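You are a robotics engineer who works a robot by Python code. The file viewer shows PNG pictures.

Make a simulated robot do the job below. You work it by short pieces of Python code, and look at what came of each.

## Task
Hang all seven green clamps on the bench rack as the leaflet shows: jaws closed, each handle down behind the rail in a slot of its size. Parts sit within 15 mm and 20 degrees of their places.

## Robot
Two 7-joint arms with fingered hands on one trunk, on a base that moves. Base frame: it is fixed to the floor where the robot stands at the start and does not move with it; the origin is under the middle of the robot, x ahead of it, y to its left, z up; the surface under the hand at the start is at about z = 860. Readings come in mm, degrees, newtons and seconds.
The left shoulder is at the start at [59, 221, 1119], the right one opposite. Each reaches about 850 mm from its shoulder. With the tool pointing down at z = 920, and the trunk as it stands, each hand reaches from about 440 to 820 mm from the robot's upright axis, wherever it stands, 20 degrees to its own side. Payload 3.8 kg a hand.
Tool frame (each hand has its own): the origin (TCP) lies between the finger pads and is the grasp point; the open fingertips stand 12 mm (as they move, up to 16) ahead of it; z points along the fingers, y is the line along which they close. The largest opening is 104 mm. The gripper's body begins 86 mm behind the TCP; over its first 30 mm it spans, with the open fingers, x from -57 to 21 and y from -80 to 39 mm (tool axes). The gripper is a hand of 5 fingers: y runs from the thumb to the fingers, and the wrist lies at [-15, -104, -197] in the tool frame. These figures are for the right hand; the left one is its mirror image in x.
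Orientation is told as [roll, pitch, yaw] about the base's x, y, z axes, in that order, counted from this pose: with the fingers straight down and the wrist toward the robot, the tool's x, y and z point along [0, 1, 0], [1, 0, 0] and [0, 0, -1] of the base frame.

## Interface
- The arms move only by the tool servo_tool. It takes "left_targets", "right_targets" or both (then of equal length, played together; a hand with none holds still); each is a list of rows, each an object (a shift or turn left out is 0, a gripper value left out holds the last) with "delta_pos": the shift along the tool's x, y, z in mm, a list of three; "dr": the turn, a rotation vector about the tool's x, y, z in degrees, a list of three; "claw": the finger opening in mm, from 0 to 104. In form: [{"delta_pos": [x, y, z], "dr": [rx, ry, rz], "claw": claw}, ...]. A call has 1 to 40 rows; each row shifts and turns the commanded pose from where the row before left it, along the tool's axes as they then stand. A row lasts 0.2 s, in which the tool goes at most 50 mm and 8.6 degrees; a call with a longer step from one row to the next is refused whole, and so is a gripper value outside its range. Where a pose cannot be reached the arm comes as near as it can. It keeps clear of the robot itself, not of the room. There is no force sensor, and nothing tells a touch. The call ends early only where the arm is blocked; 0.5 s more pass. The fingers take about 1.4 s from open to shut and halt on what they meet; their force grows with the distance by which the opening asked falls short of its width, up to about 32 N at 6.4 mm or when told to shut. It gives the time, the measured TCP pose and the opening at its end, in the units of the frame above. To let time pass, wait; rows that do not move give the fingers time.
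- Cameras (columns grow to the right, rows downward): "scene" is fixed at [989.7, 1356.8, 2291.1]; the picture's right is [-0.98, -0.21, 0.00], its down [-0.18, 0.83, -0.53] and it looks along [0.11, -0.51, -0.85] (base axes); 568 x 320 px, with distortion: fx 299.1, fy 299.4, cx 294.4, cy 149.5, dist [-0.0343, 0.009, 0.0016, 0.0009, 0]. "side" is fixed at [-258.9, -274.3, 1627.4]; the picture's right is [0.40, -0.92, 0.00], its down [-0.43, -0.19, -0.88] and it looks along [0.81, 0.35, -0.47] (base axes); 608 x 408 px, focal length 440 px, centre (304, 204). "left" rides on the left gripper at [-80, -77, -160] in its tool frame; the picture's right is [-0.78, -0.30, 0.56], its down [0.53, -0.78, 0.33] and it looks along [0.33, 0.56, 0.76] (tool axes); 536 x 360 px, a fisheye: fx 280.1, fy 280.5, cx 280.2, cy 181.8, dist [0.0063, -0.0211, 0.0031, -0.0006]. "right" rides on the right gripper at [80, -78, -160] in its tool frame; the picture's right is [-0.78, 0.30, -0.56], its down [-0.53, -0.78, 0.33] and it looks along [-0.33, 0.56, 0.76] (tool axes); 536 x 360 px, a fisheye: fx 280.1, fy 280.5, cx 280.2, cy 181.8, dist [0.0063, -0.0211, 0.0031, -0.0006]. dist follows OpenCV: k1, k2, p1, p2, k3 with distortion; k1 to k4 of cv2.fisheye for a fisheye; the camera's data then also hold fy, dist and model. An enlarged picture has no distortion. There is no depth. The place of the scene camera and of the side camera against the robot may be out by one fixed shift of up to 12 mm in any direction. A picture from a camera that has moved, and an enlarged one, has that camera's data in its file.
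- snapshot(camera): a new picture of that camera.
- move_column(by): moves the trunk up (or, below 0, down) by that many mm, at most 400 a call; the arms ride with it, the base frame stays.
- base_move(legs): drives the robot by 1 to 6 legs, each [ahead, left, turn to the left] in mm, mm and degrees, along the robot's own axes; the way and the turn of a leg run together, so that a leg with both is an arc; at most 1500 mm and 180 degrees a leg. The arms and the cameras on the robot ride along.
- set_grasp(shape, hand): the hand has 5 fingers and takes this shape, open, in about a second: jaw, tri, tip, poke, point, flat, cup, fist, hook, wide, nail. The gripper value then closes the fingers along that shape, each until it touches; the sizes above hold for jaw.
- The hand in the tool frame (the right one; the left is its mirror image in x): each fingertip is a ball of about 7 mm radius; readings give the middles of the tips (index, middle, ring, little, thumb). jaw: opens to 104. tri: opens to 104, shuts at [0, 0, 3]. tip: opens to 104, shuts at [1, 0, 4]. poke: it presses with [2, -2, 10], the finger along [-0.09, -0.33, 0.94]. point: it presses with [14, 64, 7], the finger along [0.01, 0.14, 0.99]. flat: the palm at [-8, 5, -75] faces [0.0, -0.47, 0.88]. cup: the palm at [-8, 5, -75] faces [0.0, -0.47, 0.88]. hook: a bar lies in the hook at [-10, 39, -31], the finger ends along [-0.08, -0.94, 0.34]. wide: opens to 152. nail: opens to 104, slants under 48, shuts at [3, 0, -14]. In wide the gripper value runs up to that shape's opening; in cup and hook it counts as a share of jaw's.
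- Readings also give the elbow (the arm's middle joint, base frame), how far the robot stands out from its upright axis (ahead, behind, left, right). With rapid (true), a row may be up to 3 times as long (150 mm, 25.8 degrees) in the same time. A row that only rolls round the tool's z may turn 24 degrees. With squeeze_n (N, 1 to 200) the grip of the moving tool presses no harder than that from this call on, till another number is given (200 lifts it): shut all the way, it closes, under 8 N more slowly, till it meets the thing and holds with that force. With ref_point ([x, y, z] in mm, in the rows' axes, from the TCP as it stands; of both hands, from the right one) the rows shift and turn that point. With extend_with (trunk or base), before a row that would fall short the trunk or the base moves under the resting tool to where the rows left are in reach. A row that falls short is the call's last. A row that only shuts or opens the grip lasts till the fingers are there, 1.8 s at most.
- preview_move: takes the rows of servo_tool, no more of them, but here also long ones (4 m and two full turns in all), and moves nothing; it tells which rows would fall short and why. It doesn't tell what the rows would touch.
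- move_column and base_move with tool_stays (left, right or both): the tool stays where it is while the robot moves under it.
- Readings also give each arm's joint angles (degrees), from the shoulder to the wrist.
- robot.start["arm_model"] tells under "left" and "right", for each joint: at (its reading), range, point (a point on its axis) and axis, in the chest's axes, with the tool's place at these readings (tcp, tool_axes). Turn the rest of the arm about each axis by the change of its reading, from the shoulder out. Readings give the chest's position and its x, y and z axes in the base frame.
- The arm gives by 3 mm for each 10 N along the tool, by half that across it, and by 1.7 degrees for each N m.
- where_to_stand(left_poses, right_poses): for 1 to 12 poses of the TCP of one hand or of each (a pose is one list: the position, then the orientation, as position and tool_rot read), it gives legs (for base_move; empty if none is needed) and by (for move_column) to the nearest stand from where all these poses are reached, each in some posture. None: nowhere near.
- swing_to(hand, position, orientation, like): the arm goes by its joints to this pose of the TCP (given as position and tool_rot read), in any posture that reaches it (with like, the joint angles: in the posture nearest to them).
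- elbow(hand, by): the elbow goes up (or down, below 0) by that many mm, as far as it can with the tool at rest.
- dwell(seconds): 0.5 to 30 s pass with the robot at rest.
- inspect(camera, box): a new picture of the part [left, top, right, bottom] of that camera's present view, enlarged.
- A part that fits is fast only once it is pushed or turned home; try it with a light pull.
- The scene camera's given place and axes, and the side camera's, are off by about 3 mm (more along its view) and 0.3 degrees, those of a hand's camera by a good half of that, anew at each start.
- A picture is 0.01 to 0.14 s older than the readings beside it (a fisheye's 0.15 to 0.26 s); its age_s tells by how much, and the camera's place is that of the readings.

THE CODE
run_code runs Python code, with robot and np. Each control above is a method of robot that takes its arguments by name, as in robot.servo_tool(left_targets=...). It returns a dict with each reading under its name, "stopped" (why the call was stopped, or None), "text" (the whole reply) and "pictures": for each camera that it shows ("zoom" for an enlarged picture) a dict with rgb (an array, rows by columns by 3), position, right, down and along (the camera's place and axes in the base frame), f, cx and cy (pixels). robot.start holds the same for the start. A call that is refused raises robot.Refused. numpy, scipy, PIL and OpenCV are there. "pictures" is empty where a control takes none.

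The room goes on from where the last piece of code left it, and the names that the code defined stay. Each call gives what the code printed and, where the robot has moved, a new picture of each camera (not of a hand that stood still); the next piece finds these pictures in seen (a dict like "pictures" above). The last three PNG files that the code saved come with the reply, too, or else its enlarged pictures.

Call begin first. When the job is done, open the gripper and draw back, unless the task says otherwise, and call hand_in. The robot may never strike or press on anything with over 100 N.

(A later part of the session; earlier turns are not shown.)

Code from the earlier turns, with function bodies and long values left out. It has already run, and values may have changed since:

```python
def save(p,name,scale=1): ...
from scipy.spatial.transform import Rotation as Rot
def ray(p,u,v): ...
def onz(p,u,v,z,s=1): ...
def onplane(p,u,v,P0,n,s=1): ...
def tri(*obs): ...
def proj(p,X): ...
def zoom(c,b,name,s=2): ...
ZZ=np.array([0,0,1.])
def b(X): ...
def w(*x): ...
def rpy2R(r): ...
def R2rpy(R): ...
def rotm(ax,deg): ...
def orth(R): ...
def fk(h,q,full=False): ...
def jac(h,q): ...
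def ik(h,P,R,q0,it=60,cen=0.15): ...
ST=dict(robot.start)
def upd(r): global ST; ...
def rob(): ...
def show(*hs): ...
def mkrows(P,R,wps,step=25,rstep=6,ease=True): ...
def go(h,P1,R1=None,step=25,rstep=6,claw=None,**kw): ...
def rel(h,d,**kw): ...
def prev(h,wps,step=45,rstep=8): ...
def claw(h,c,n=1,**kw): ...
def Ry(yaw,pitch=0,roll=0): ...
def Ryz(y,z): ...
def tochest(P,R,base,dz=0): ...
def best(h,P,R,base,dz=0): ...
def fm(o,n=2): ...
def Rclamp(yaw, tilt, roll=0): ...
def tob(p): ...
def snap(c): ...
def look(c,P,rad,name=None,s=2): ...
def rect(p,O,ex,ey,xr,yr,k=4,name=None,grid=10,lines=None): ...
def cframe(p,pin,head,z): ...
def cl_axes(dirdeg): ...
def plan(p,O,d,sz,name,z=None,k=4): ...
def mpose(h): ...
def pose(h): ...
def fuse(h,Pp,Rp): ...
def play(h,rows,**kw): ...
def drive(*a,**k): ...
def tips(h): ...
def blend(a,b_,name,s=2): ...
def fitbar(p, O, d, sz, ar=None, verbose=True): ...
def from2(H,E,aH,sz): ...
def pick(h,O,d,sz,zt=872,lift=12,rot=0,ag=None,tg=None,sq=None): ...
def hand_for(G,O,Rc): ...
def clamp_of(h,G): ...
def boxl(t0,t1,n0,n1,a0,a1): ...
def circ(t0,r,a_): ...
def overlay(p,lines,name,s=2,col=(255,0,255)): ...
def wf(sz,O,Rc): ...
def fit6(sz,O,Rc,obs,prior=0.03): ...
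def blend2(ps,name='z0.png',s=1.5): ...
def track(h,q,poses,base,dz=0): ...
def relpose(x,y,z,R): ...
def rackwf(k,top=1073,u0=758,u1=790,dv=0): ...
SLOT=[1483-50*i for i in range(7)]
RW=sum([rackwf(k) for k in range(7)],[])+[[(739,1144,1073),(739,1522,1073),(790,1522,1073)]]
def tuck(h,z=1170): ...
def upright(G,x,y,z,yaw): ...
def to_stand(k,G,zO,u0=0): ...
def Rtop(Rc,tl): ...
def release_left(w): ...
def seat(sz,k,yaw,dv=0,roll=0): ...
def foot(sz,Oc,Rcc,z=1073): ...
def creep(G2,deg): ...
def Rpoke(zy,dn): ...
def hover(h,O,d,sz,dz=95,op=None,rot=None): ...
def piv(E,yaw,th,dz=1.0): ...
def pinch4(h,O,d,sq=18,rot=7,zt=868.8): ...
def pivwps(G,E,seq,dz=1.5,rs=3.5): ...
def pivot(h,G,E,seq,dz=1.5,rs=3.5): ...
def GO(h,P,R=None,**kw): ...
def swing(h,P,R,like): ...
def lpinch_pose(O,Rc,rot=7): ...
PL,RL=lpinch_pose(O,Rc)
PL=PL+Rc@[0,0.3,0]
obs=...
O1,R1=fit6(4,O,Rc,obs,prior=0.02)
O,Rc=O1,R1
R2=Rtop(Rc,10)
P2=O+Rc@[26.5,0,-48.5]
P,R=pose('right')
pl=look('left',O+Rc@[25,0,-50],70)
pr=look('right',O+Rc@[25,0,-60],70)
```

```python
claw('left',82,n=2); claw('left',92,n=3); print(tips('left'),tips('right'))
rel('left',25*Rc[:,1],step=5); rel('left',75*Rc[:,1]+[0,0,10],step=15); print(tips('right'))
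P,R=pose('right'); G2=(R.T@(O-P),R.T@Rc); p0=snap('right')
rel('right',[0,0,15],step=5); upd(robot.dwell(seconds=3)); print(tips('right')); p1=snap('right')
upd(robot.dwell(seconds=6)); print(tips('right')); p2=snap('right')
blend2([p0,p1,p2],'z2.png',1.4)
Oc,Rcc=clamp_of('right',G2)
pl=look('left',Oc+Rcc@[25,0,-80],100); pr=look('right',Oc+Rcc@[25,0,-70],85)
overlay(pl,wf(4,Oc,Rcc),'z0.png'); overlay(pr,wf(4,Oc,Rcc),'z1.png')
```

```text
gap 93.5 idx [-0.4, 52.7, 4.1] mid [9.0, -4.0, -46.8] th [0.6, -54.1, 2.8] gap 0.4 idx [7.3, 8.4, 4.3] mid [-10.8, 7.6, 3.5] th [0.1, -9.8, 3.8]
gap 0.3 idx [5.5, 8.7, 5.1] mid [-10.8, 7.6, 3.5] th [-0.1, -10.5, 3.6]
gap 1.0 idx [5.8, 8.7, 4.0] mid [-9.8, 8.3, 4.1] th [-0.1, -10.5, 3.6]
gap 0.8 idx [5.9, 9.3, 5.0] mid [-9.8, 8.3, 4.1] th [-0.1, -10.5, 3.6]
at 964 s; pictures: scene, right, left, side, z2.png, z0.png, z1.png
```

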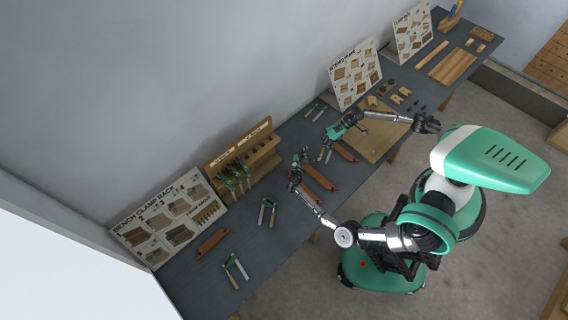

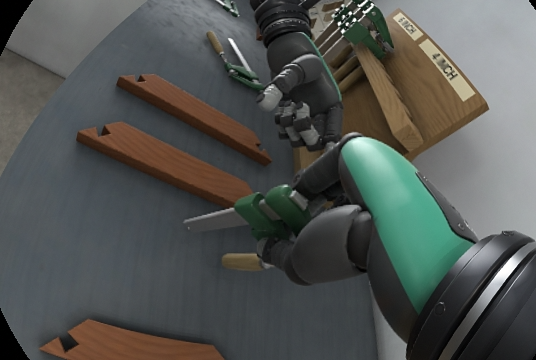

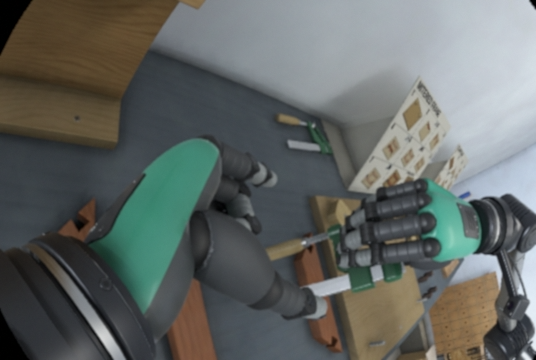

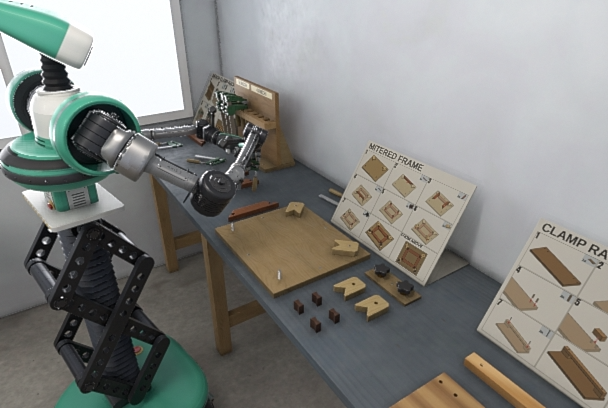

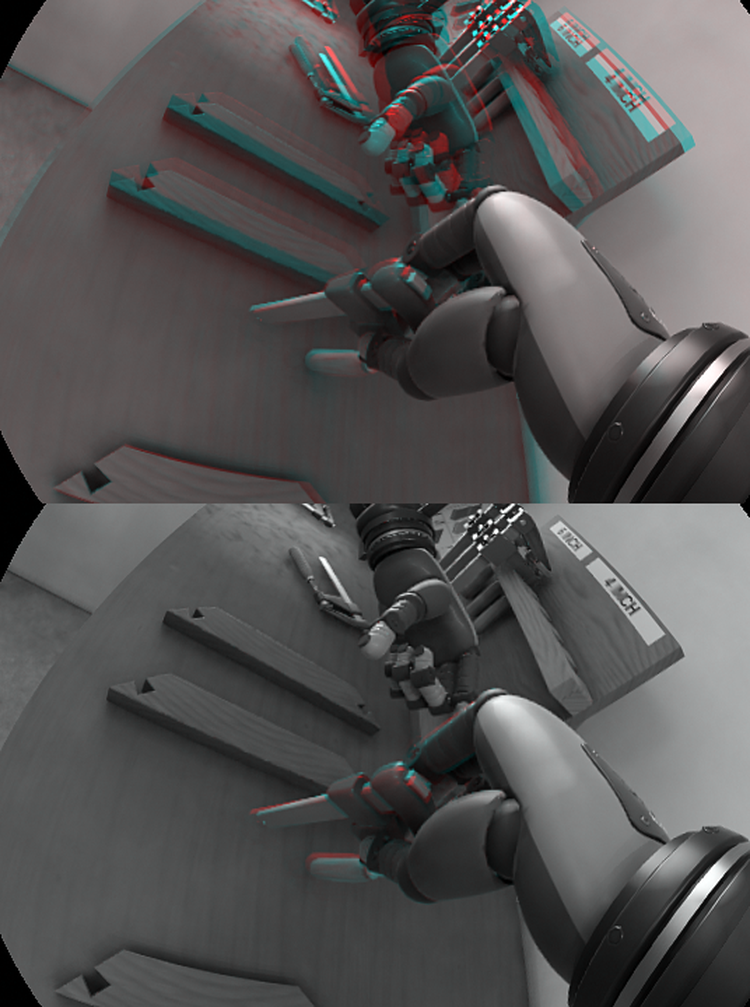

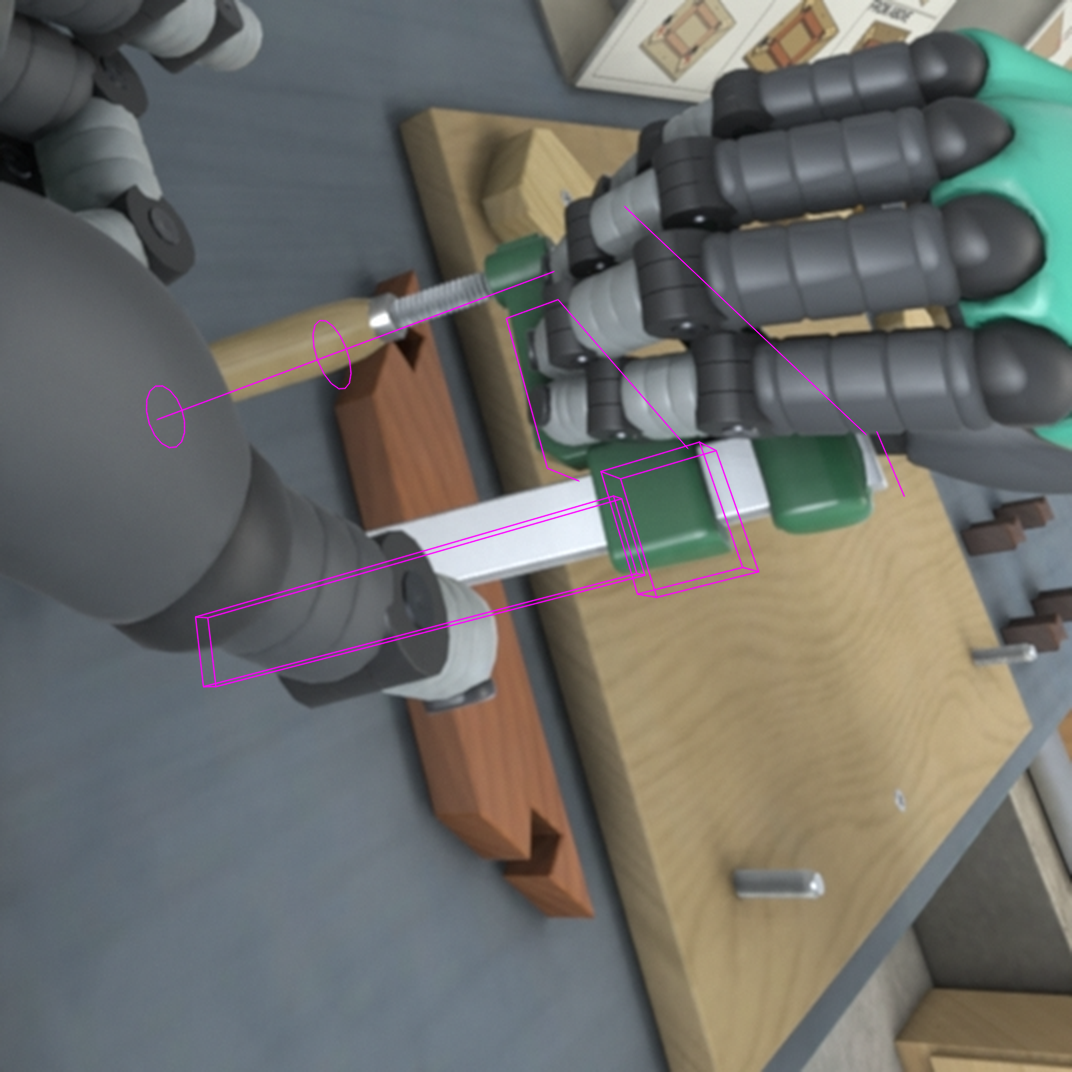

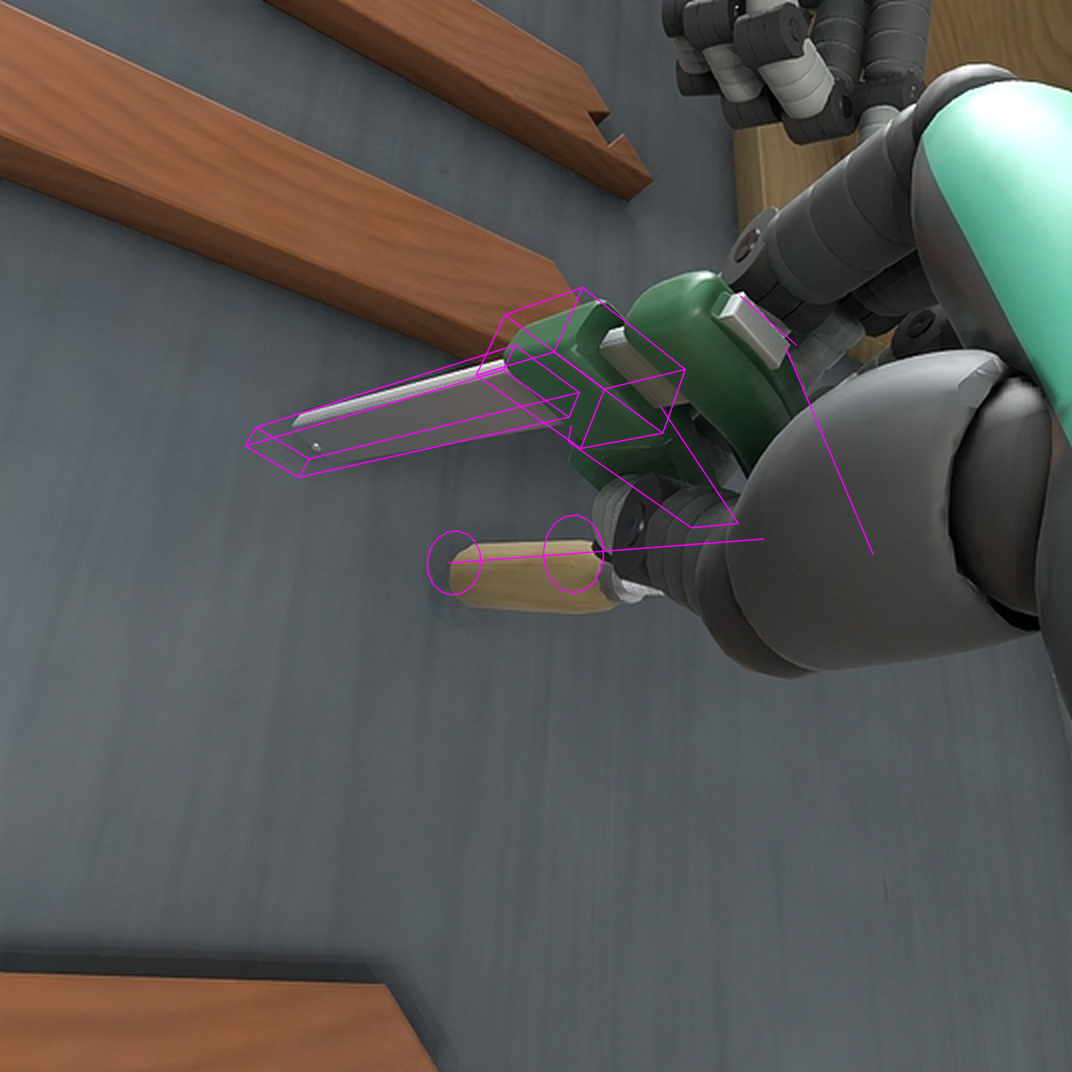

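```python
obs=[(pl,'fer',383,318),(pl,'top',876,462),(pl,(57.5,0,-59),519,270),(pr,'pin-',316,446),(pr,'fer',620,582),(pr,'hc',474,574),(pr,'top',757,330)]
O1,R1=fit6(4,Oc,Rcc,obs,prior=0.02); print(np.degrees(Rot.from_matrix(Rcc.T@R1).as_rotvec()),Rcc.T@(O1-Oc))
P,R=pose('right'); G2=(R.T@(O1-P),R.T@R1); print([R1.T@(P+R@ST['right_fingertips'][i]-O1) for i in range(5)])
k=3; Pf,Rf=hand_for(G2,*seat(4,k,10)); print(Pf,R2rpy(Rf))
print(best('right',Pf,Rf,(0,SLOT[k]-70,48))[:2],best('right',Pf+[0,0,110],Rf,(0,SLOT[k]-70,48))[:2])
```

```text
O [ 543.5  956.6 1042.1] rpy [ 15.4   6.2 -20.7] res [0.7 1.5 1.8 0.3 1.3 0.9 0.7]
[ 3.2 -1.8 -8.8] [ 2.  -0.1 -2.2]
[array([ 16.1,   8.6, -51.9]), array([ 31.5,  10.1, -48.8]), array([ 47.8,  10.3, -42.3]), array([ 61.2,  11.7, -28.9]), array([ 24.8, -10. , -48.6])]
[ 739.6 1325.1 1091.4] [ -7.7   3.1 108.8]
[(np.float64(25.494496605464505), array([ 66. ,  56.8, -39.9,  46.3,  91.2, -89.5, -79.3])), (np.float64(20.80428294445592), array([  61.3,   52.3,  -24.4,   46.2, -100.6,   94.2,  100.3]))] [(np.float64(16.691465531175467), array([ 88.1,  54. , -52.8,  37.5,  92.2, -98.3, -77.3])), (np.float64(13.45901517358881), array([ 83.9,  51.5, -39.3,  37.4, -98.1, 101.5, 102.5]))]
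at 964 s; pictures: none, as the robot has not moved
```

```python
def seat(sz,k,yaw,dv=0,roll=0,pitch=0,u=774):
    ts=71 if sz==6 else 57.5; au=-72 if sz==6 else -64
    Rr=rotm(ZZ,yaw)@rotm([1,0,0],roll)@rotm([0,1,0],pitch)
    return np.array([u,SLOT[k]-1.5+dv,1073])-Rr@[ts,0,au],Rr
LV=relpose  # left viewing pose is set after the drive
def carry_to_slot(k):
    GO('left',*relpose(430,150,1120,Ry(-20,0,-85)),step=25,rstep=6)
    P,R=pose('right'); GO('right',P+[0,0,60],R,step=10)
    GO('right',*hand_for(G2,*relpose(450,-260,1110,Rclamp(-30,0))),step=14,rstep=3); print(tips('right'))
    r=drive(-15,SLOT[k]-70,rob()[2]); r=drive(0,SLOT[k]-70,48); print(r.get('cut short'),rob(),tips('right'))
    Pf,Rf=hand_for(G2,*seat(4,k,10,pitch=-2,u=772))
    GO('right',Pf+[-130,0,120],Rf,step=16,rstep=3); GO('right',Pf+[-45,0,116],Rf,step=10)
    GO('left',[430,SLOT[k]+190,1070],Ry(30,0,-95),step=25); upd(robot.dwell(seconds=0.5)); print(tips('right'))
    Oc,Rcc=clamp_of('right',G2)
    pl=look('left',Oc+Rcc@[25,0,-90],110); pr=look('right',Oc+Rcc@[25,0,-80],85)
    overlay(pl,wf(4,Oc,Rcc),'z0.png'); overlay(pr,wf(4,Oc,Rcc)+RW,'z1.png')
    return Oc,Rcc,pl,pr
Oc,Rcc,pl,pr=carry_to_slot(3)
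```

```text
gap 0.1 idx [6.9, 9.4, 4.0] mid [-10.6, 8.2, 5.1] th [-0.1, -10.2, 3.6]
None [  -2.7 1263.    48.1] gap 0.5 idx [6.9, 9.4, 4.0] mid [-10.3, 8.1, 5.3] th [-0.1, -10.2, 3.6]
gap 0.1 idx [4.7, 9.2, 4.4] mid [-12.1, 7.6, 3.9] th [-0.7, -10.0, 2.6]
at 989 s; pictures: scene, right, left, side, z0.png, z1.png
```

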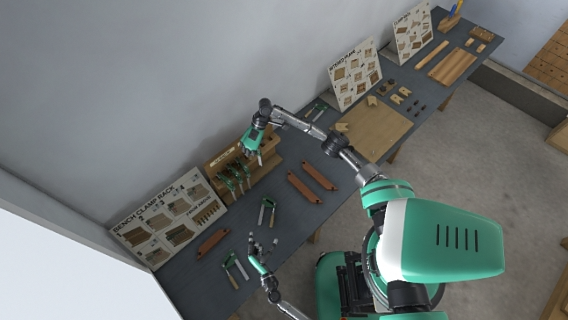

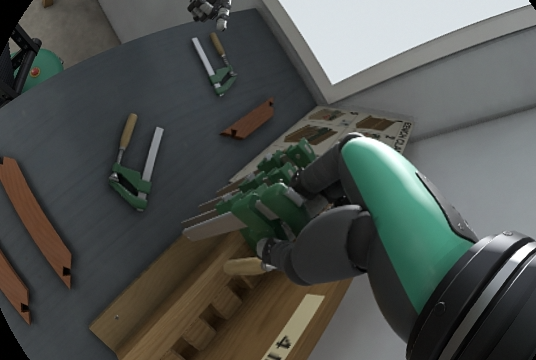

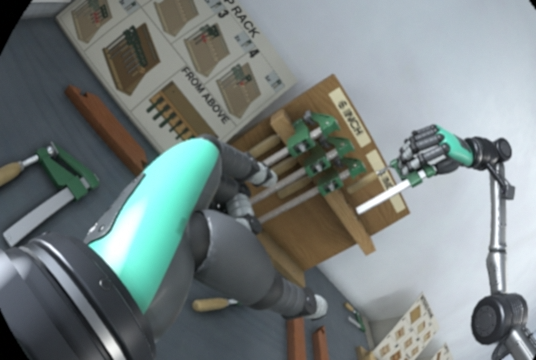

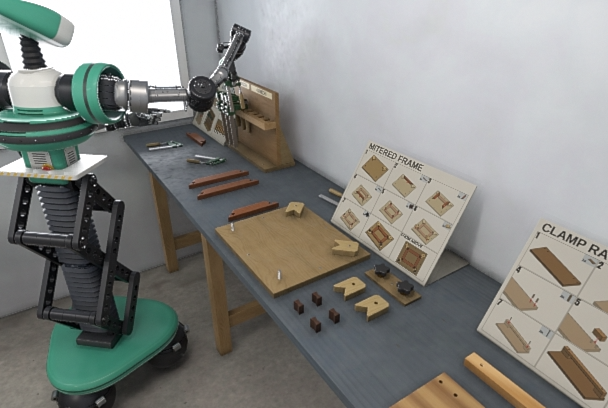

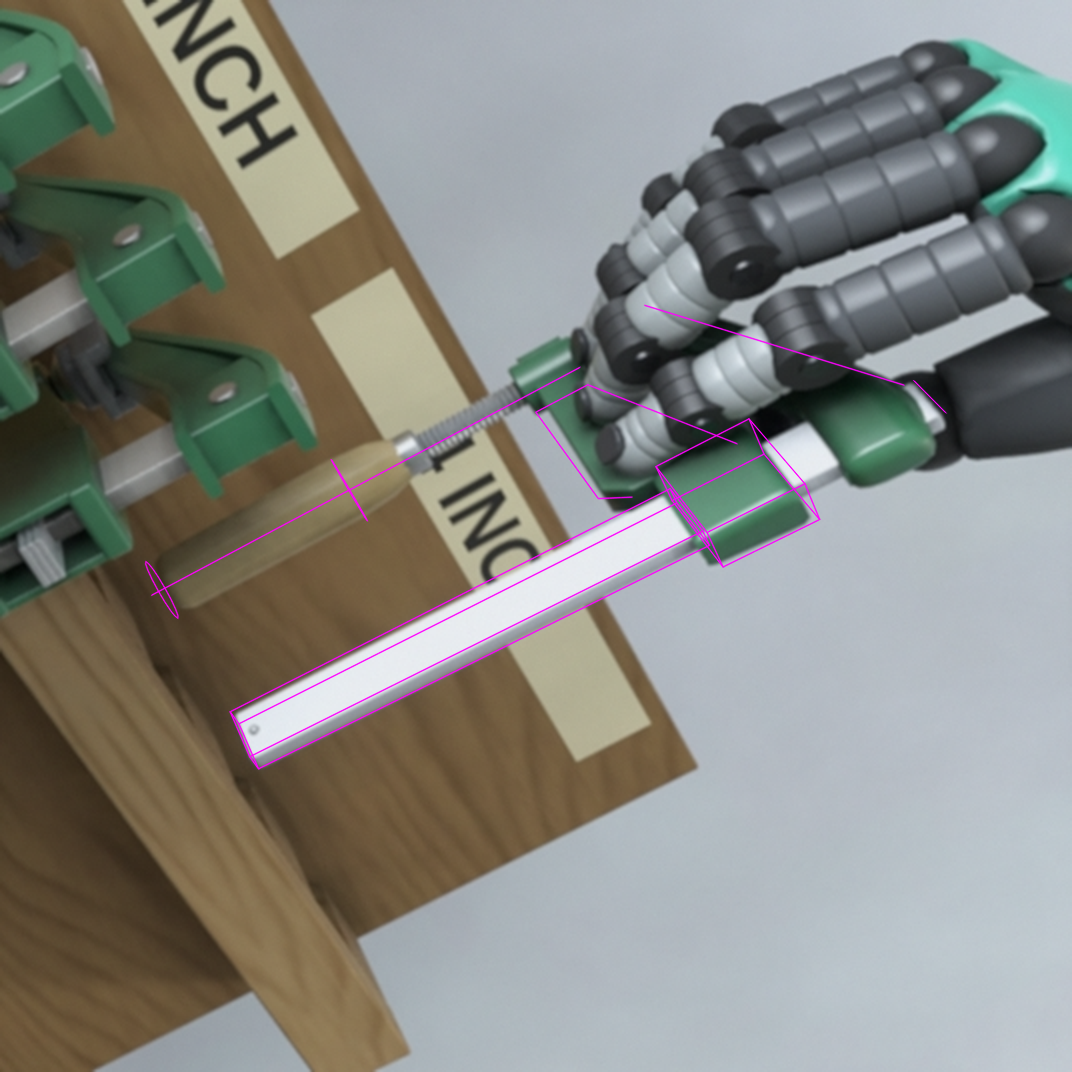

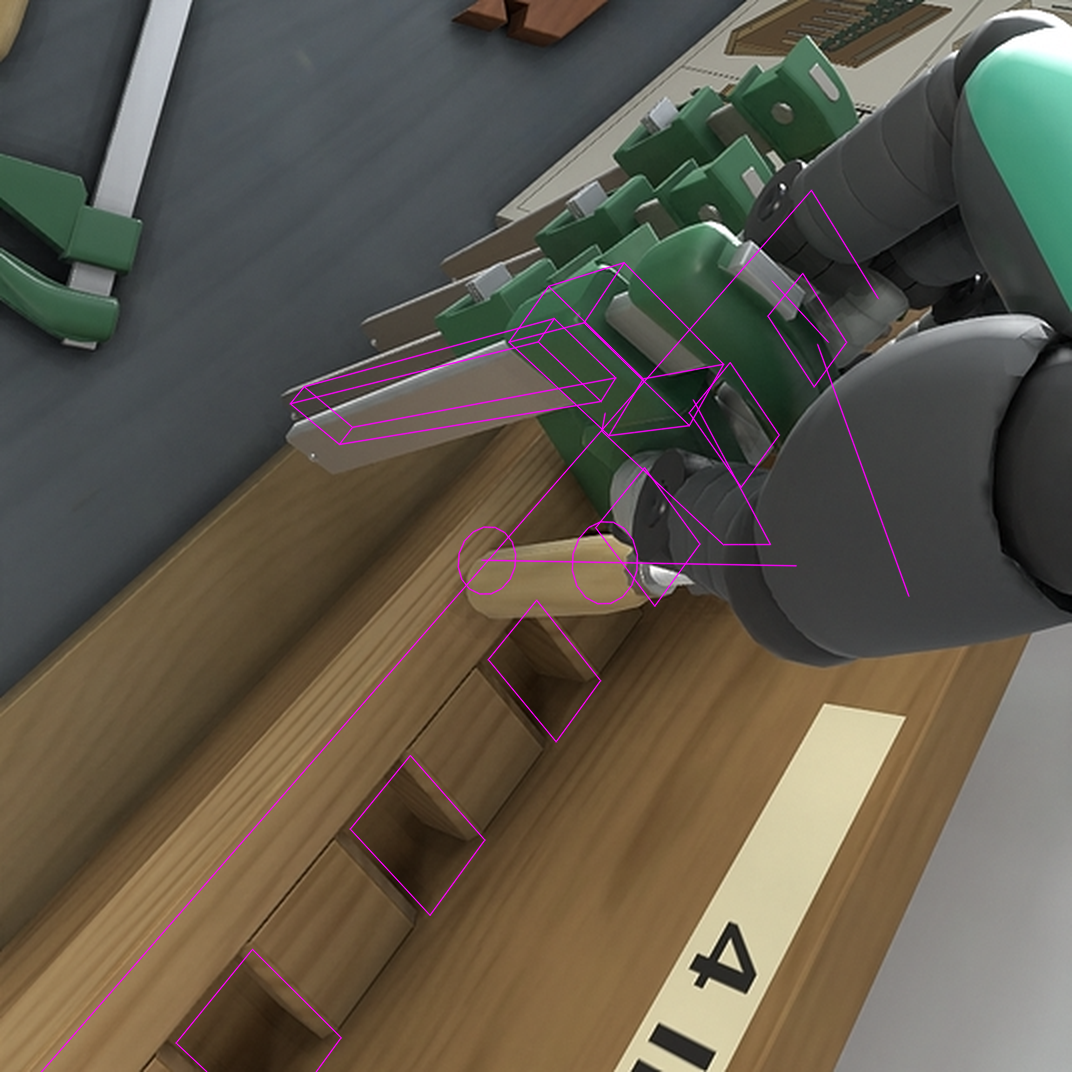

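```python
obs=[(pl,'pin+',253,730),(pl,'fer',412,452),(pl,'top',925,405),(pl,'hc',180,578),(pr,'pin-',313,456),(pr,'fer',645,576),(pr,'hc',496,589),(pr,'top',770,277)]
def refit(obs,sz=4):
    global G2
    O1,R1=fit6(sz,Oc,Rcc,obs,prior=0.02); print(np.degrees(Rot.from_matrix(Rcc.T@R1).as_rotvec()),Rcc.T@(O1-Oc))
    P,R=pose('right'); G2=(R.T@(O1-P),R.T@R1); print([R1.T@(P+R@ST['right_fingertips'][i]-O1) for i in (0,1,4)])
def over(k,dv=0,yaw=10):
    global Pf,Rf,Oc,Rcc
    Pf,Rf=hand_for(G2,*seat(4,k,yaw,pitch=-2,u=770,dv=dv)); print(Pf,R2rpy(Rf))
    print('heel',[ (Pf+Rf@x).round() for x in ([-58,-20,-88],[-58,20,-70],[-52,30,-40],[-50,10,-12])])
    GO('right',Pf+[-10,0,114],Rf,step=7,rstep=2); GO('right',Pf+[0,0,106],Rf,step=4); upd(robot.dwell(seconds=0.5))
    Oc,Rcc=clamp_of('right',G2); HE=Oc+Rcc@[57.5,0,-164]; print(HE,tips('right'))
    pr=look('right',HE,38); overlay(pr,wf(4,Oc,Rcc)+RW+foot(4,Oc,Rcc),'z1.png')
    pl=look('left',Oc+Rcc@[25,0,-90],110); overlay(pl,wf(4,Oc,Rcc),'z0.png')
refit(obs); over(3)
```

```text
O [ 663.2 1322.9 1249.3] rpy [-3.3 -5.4 11.2] res [0.4 1.6 0.3 1.  0.9 1.3 0.3 0.4]
[-3.2 -3.3  1.2] [-4.6  2.6 -1.6]
[array([ 19.1,   8.5, -50.3]), array([ 35.8,   9.1, -48.3]), array([ 26.8,  -9.8, -48.2])]
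[ 737.  1325.6 1090.3] [ -6.9  -0.3 107.7]
heel [array([ 788., 1320., 1184.]), array([ 778., 1359., 1167.]), array([ 773., 1368., 1136.]), array([ 780., 1350., 1108.])]
[ 773.1 1332.1 1078.9] gap 0.0 idx [4.7, 9.2, 4.4] mid [-12.1, 7.6, 3.9] th [-0.7, -10.0, 2.6]
at 993 s; pictures: scene, right, side, z1.png, z0.png
```

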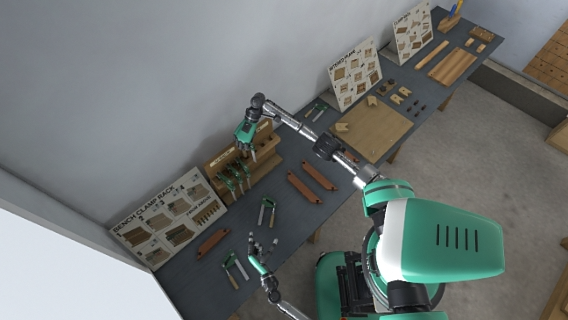

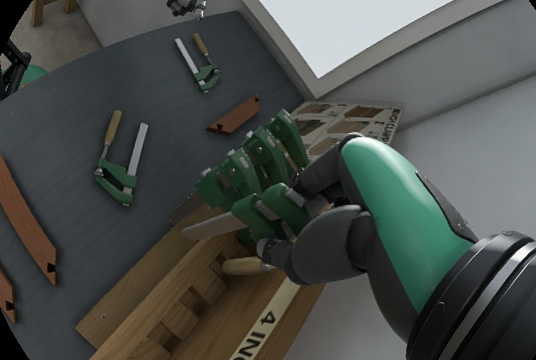

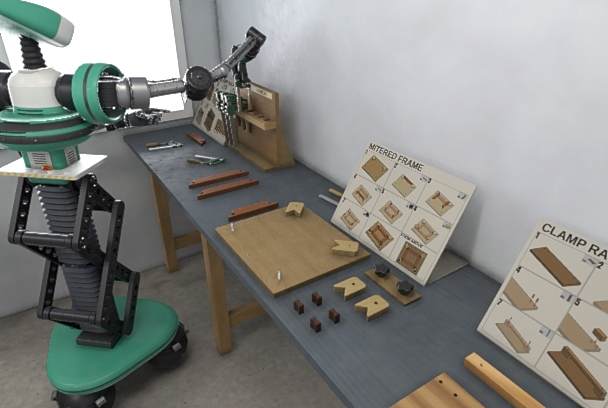

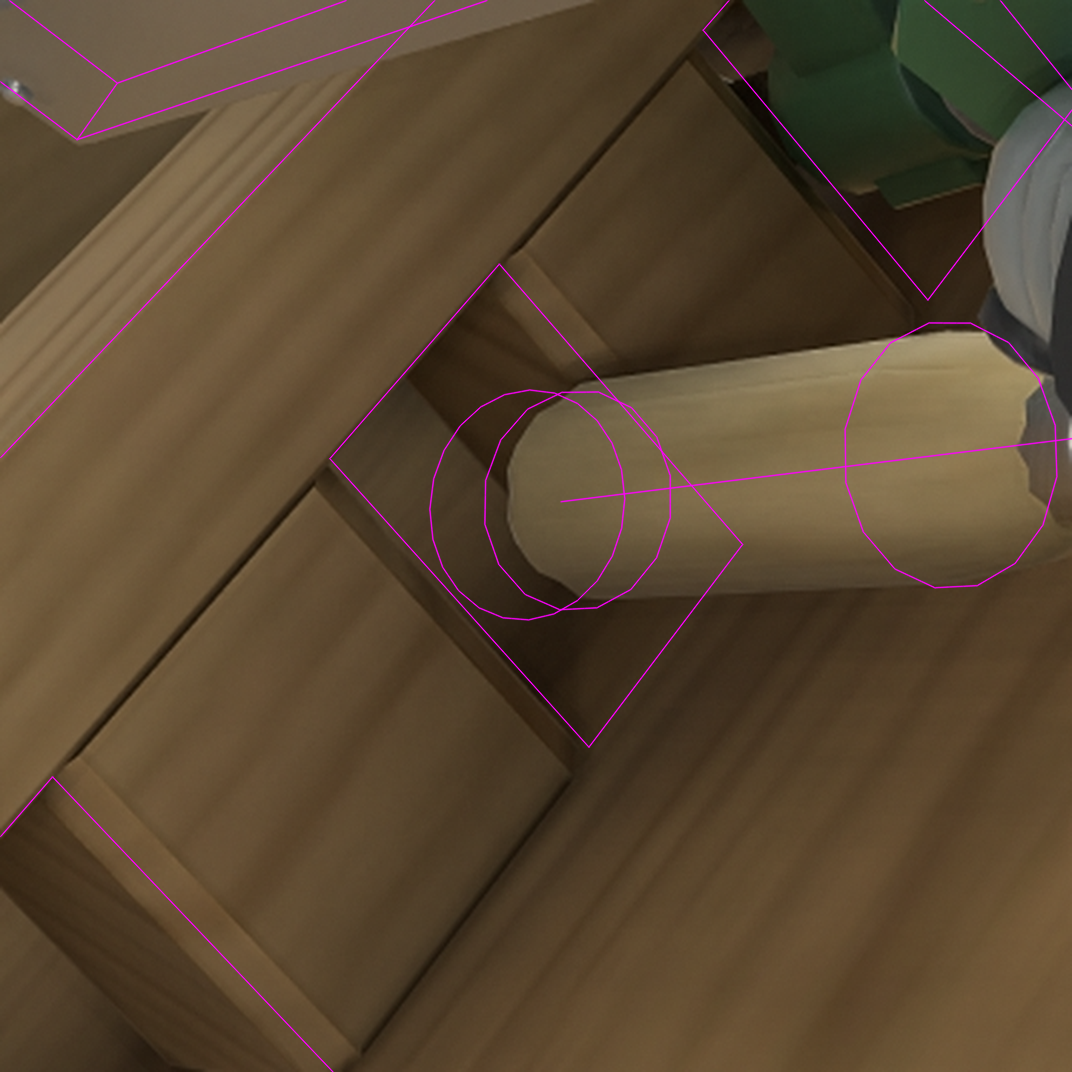

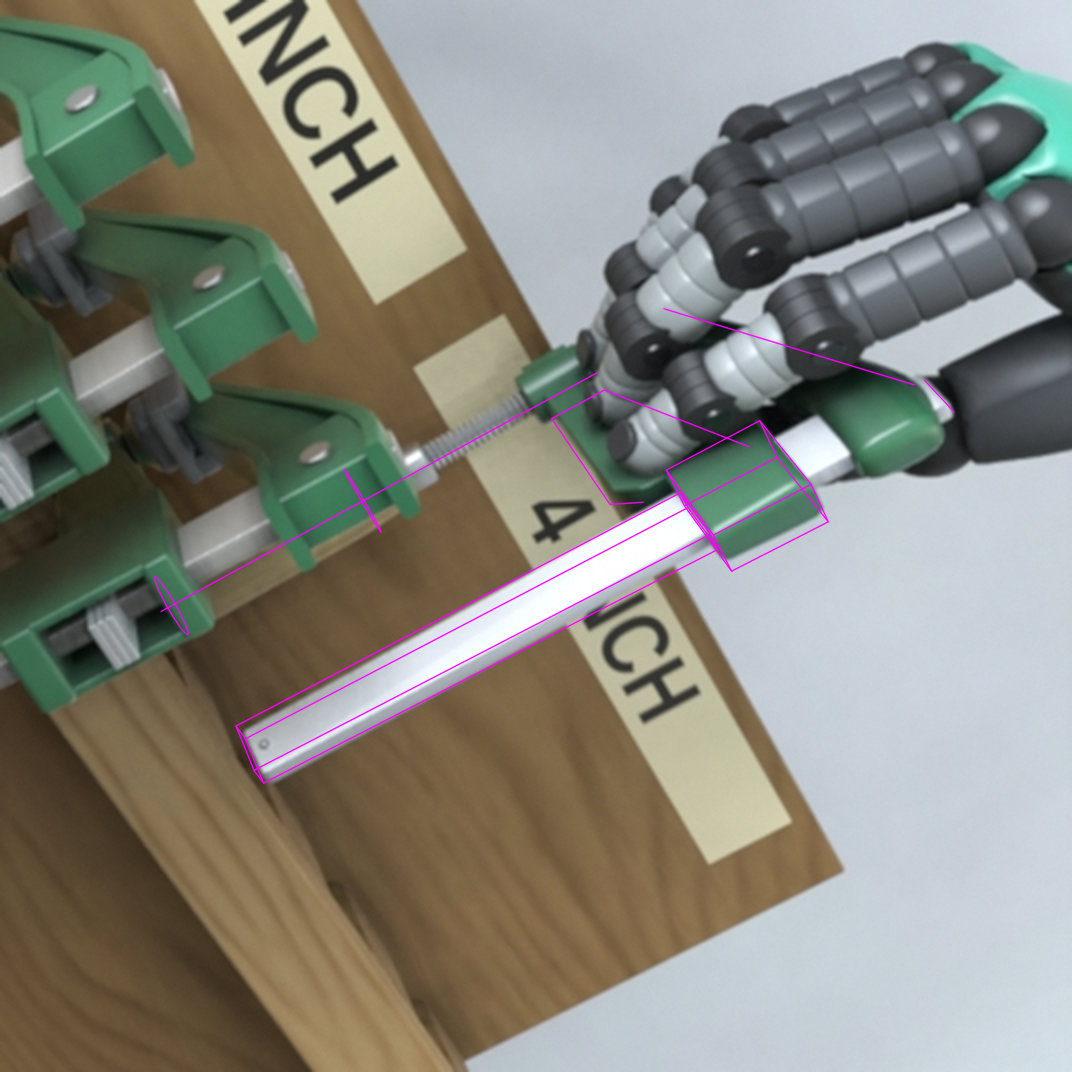

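```python
import inspect as _i
show()
print(Pf, Rf, G2)
```

```text
t 993.2 robot [  -2.7 1263.    48. ] chest [ -14.3 1247.7 1279.6] travel [-349.0, 107.0] out [600.0, 384.0, 331.0, 652.0]
left [ 429.7 1523.1 1069.7] rpy [-94.9  -0.   30.1] gap 93.5 q [ 28.  11. -39.  82. 112. -34.   8.] elbow [ -77. 1558. 1024.]
right [ 736.5 1325.5 1196. ] rpy [ -6.9  -0.3 107.8] gap 0.0 q [  82.   53.  -32.   41.   82. -102.  -75.] elbow [ 468. 1122. 1269.]
[ 737.  1325.6 1090.3] [[-0.9 -0.3  0.1]
 [-0.3  1.   0. ]
 [-0.1  0.  -1. ]] (array([ 20.4,   3.8, -47.4]), array([[-1. , -0.1, -0.1],
       [-0.1,  1. ,  0. ],
       [ 0.1,  0. , -1. ]]))
at 993 s; pictures: none, as the robot has not moved
```

```python
GO('right',Pf+[0,0,70],Rf,step=4); upd(robot.dwell(seconds=0.5))
Oc,Rcc=clamp_of('right',G2); print(tips('right'),pose('right')[0]-Pf)
pr=look('right',Oc+Rcc@[40,0,-100],80); overlay(pr,wf(4,Oc,Rcc)+RW,'z1.png')
pl=look('left',Oc+Rcc@[25,0,-90],130); overlay(pl,wf(4,Oc,Rcc),'z0.png')
```

```text
gap 0.0 idx [4.7, 9.2, 4.4] mid [-12.1, 7.6, 3.9] th [-0.7, -10.0, 2.6] [ 0.3 -0.2 70.3]
at 996 s; pictures: scene, right, side, z1.png, z0.png
```

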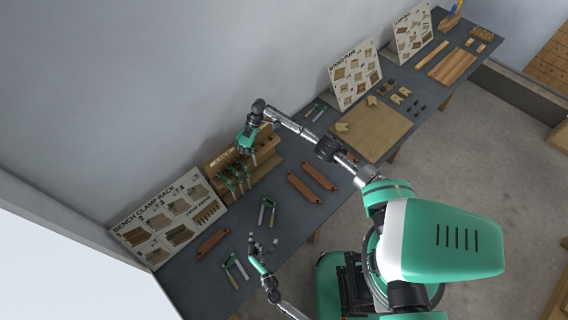

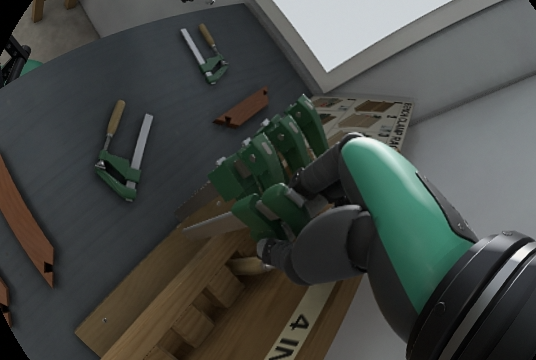

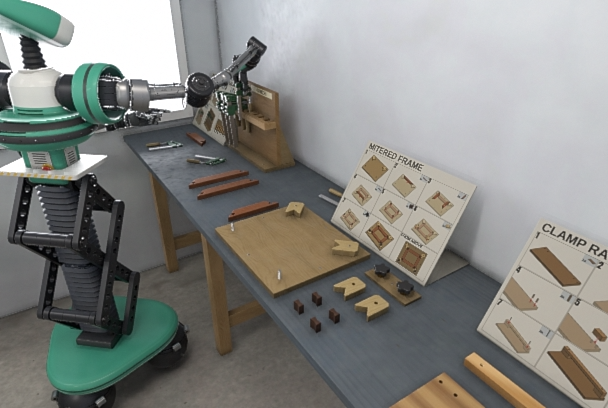

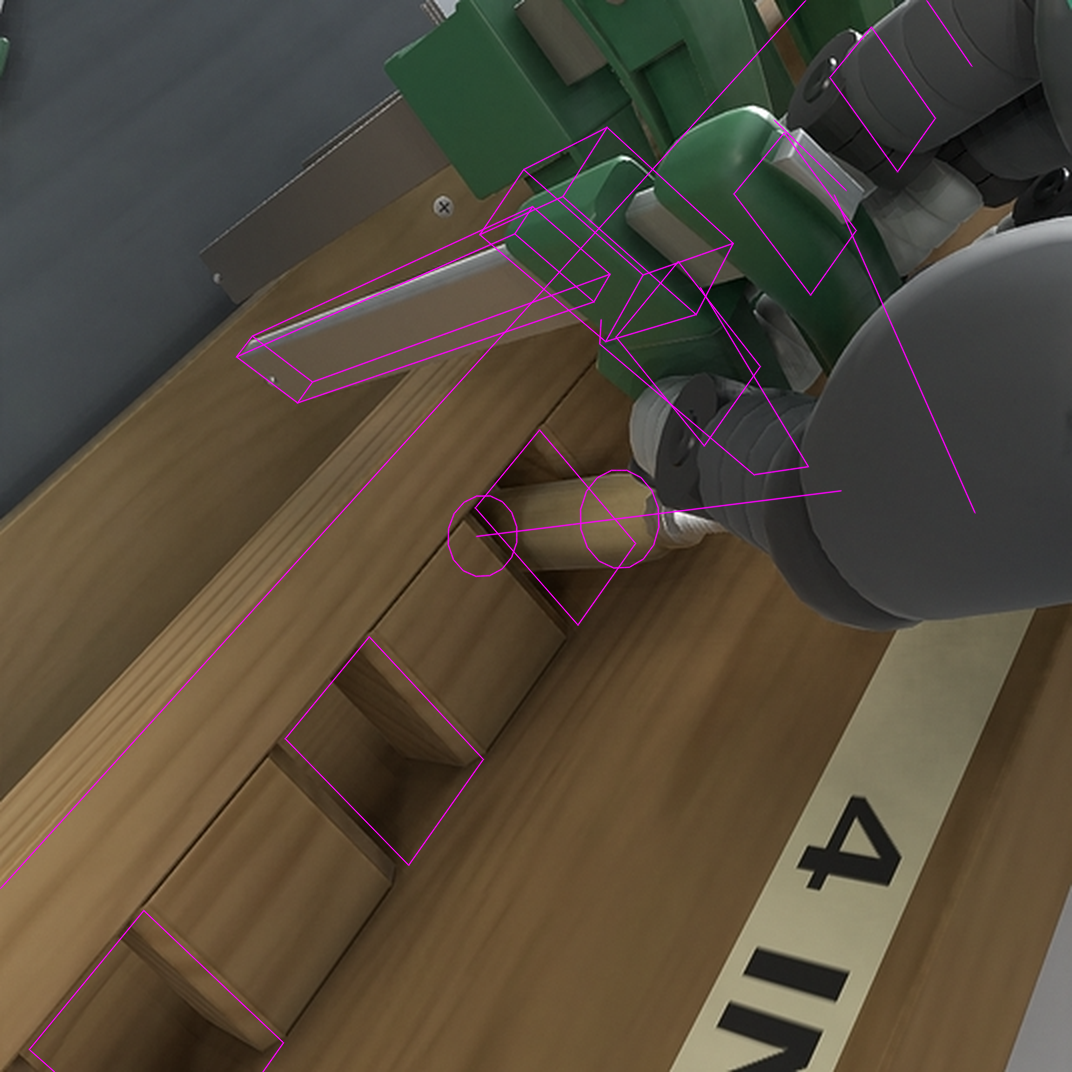

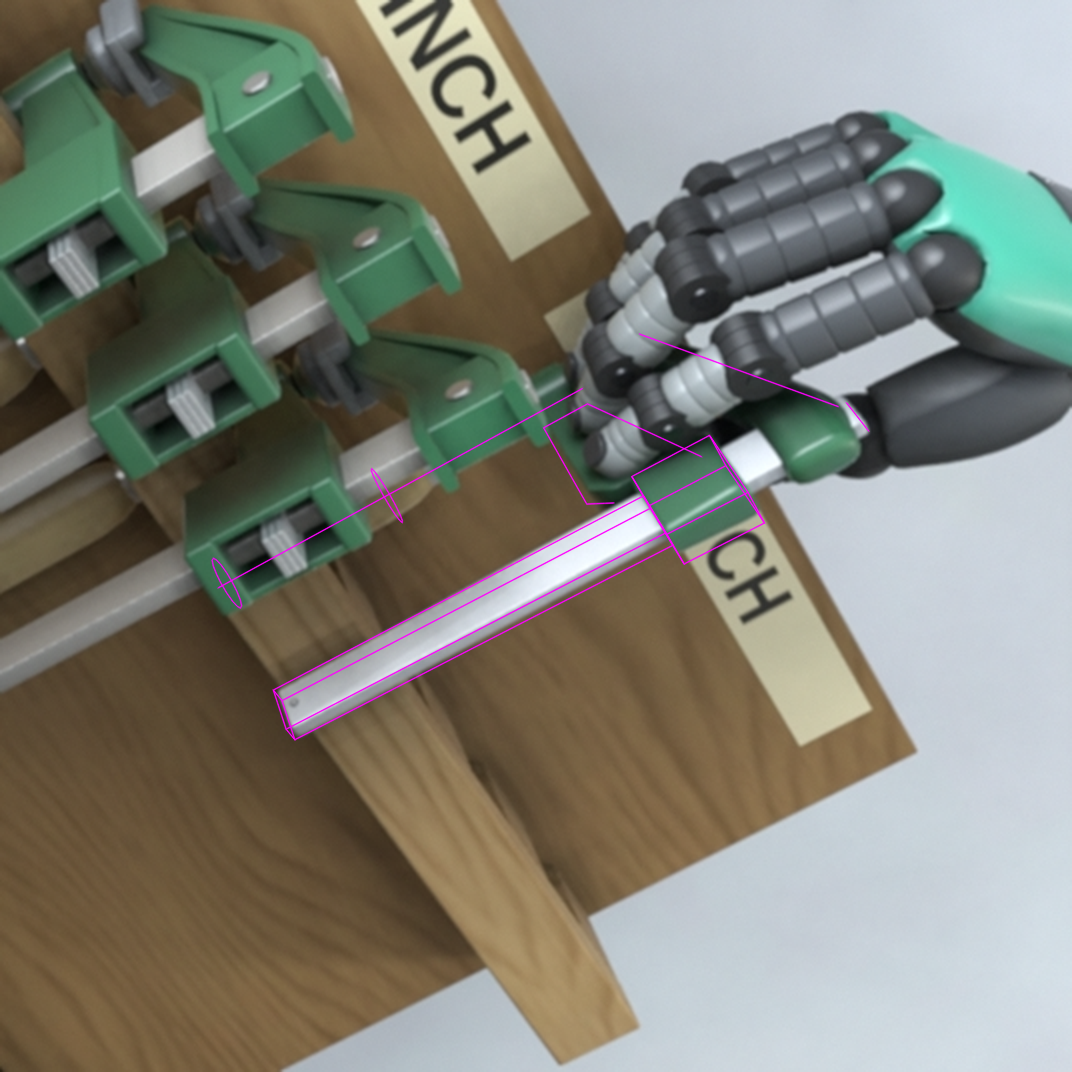

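```python
GO('right',Pf+[-1,0,35],Rf,step=4); upd(robot.dwell(seconds=0.5))
Oc,Rcc=clamp_of('right',G2); print(tips('right'),pose('right')[0]-Pf)
pr=look('right',Oc+Rcc@[30,20,-50],90); overlay(pr,wf(4,Oc,Rcc)+RW,'z1.png')
pl=look('left',Oc+Rcc@[25,0,-50],110); overlay(pl,wf(4,Oc,Rcc),'z0.png')
ps=look('scene',Oc+Rcc@[25,0,-30],150); save(ps,'z2.png')
```

```text
gap 0.1 idx [4.7, 9.2, 4.4] mid [-11.0, 8.6, 3.9] th [-0.7, -10.0, 2.6] [-1.1 -0.2 35.1]
at 999 s; pictures: scene, right, side, z1.png, z0.png, z2.png
```

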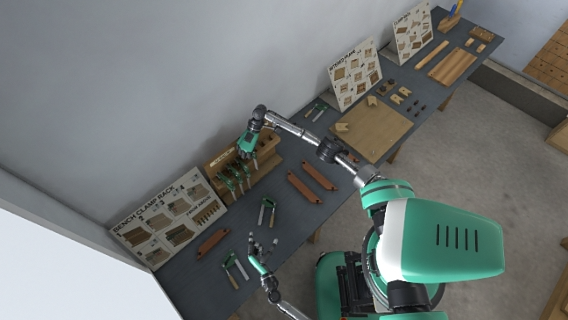

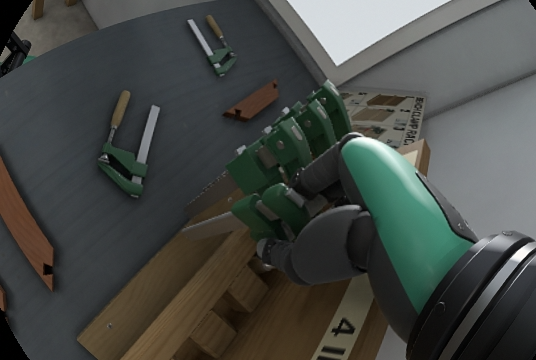

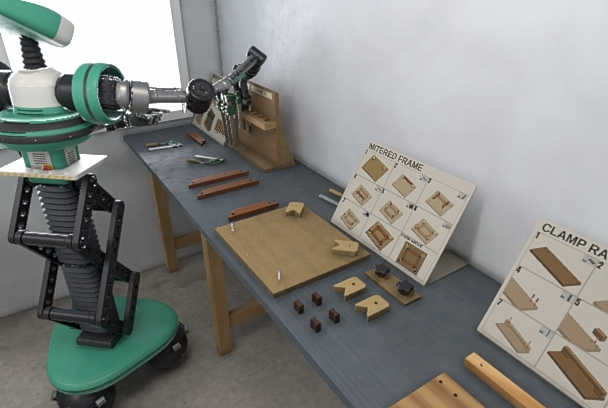

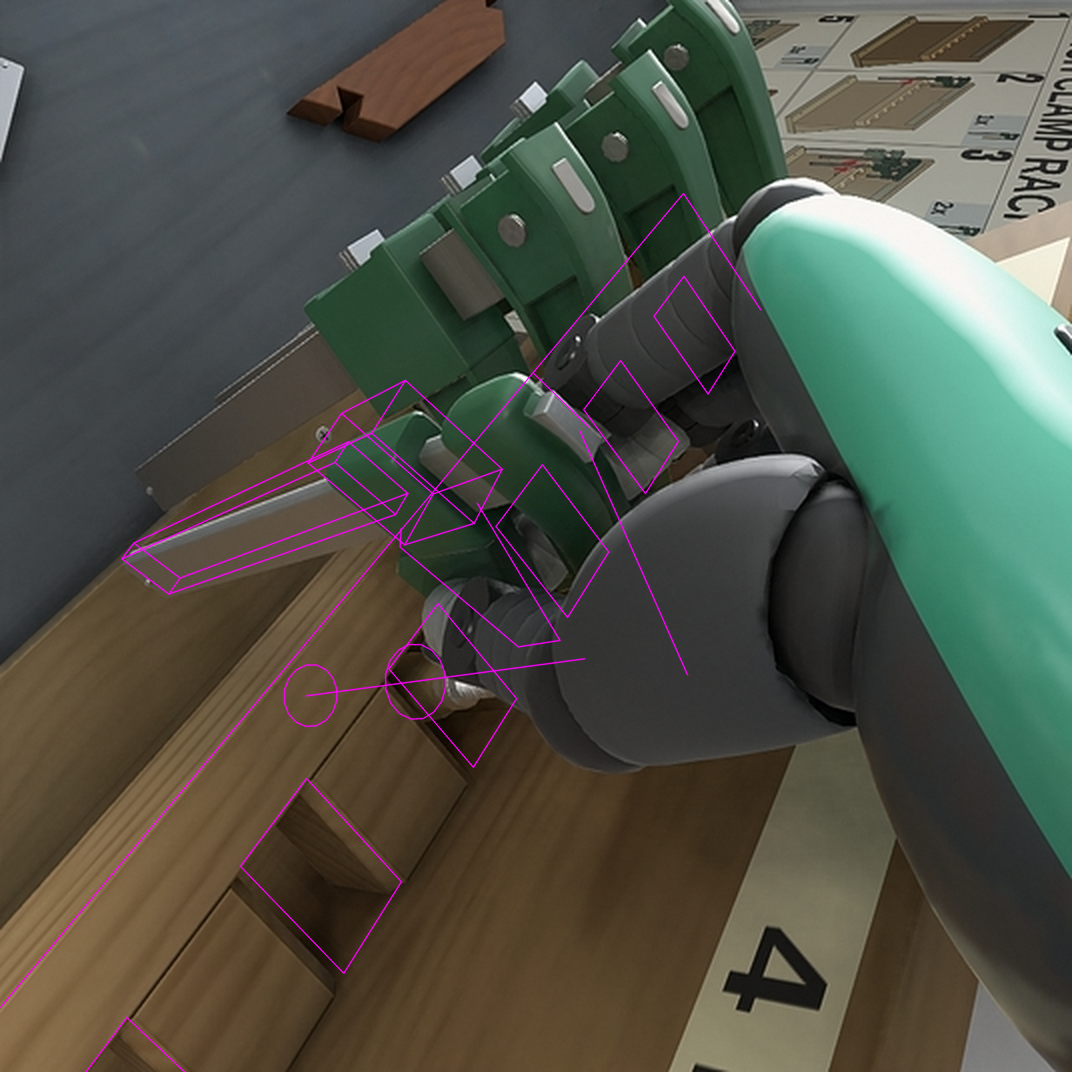

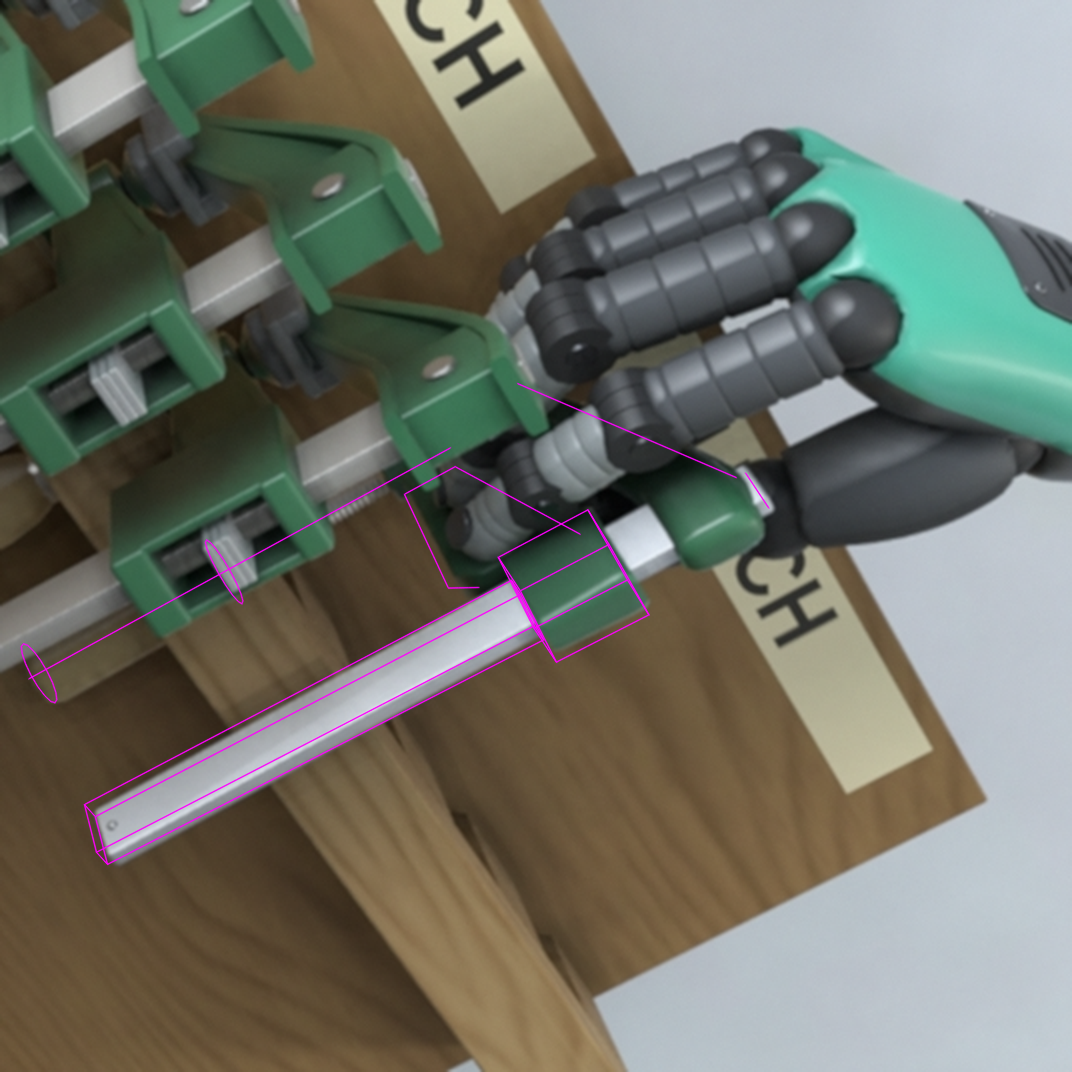

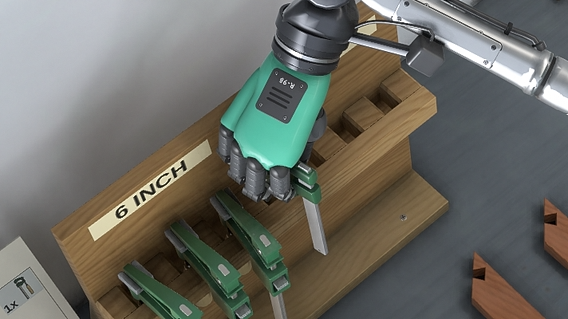

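```python
GO('right',Pf+[-1.5,0,8],Rf,step=3); upd(robot.dwell(seconds=0.5))
Oc,Rcc=clamp_of('right',G2); print(tips('right'),pose('right')[0]-Pf)
pr=look('right',Oc+Rcc@[30,20,-50],90); overlay(pr,wf(4,Oc,Rcc)+RW,'z1.png')
pl=look('left',Oc+Rcc@[25,0,-50],110); overlay(pl,wf(4,Oc,Rcc),'z0.png')
ps=look('scene',Oc+Rcc@[25,0,-10],120); save(ps,'z2.png')
```

```text
gap 1.0 idx [4.7, 9.2, 4.4] mid [-10.2, 7.4, 4.7] th [-0.7, -10.0, 2.6] [-1.6 -0.3  8.5]
at 1003 s; pictures: scene, right, side, z1.png, z0.png, z2.png
```

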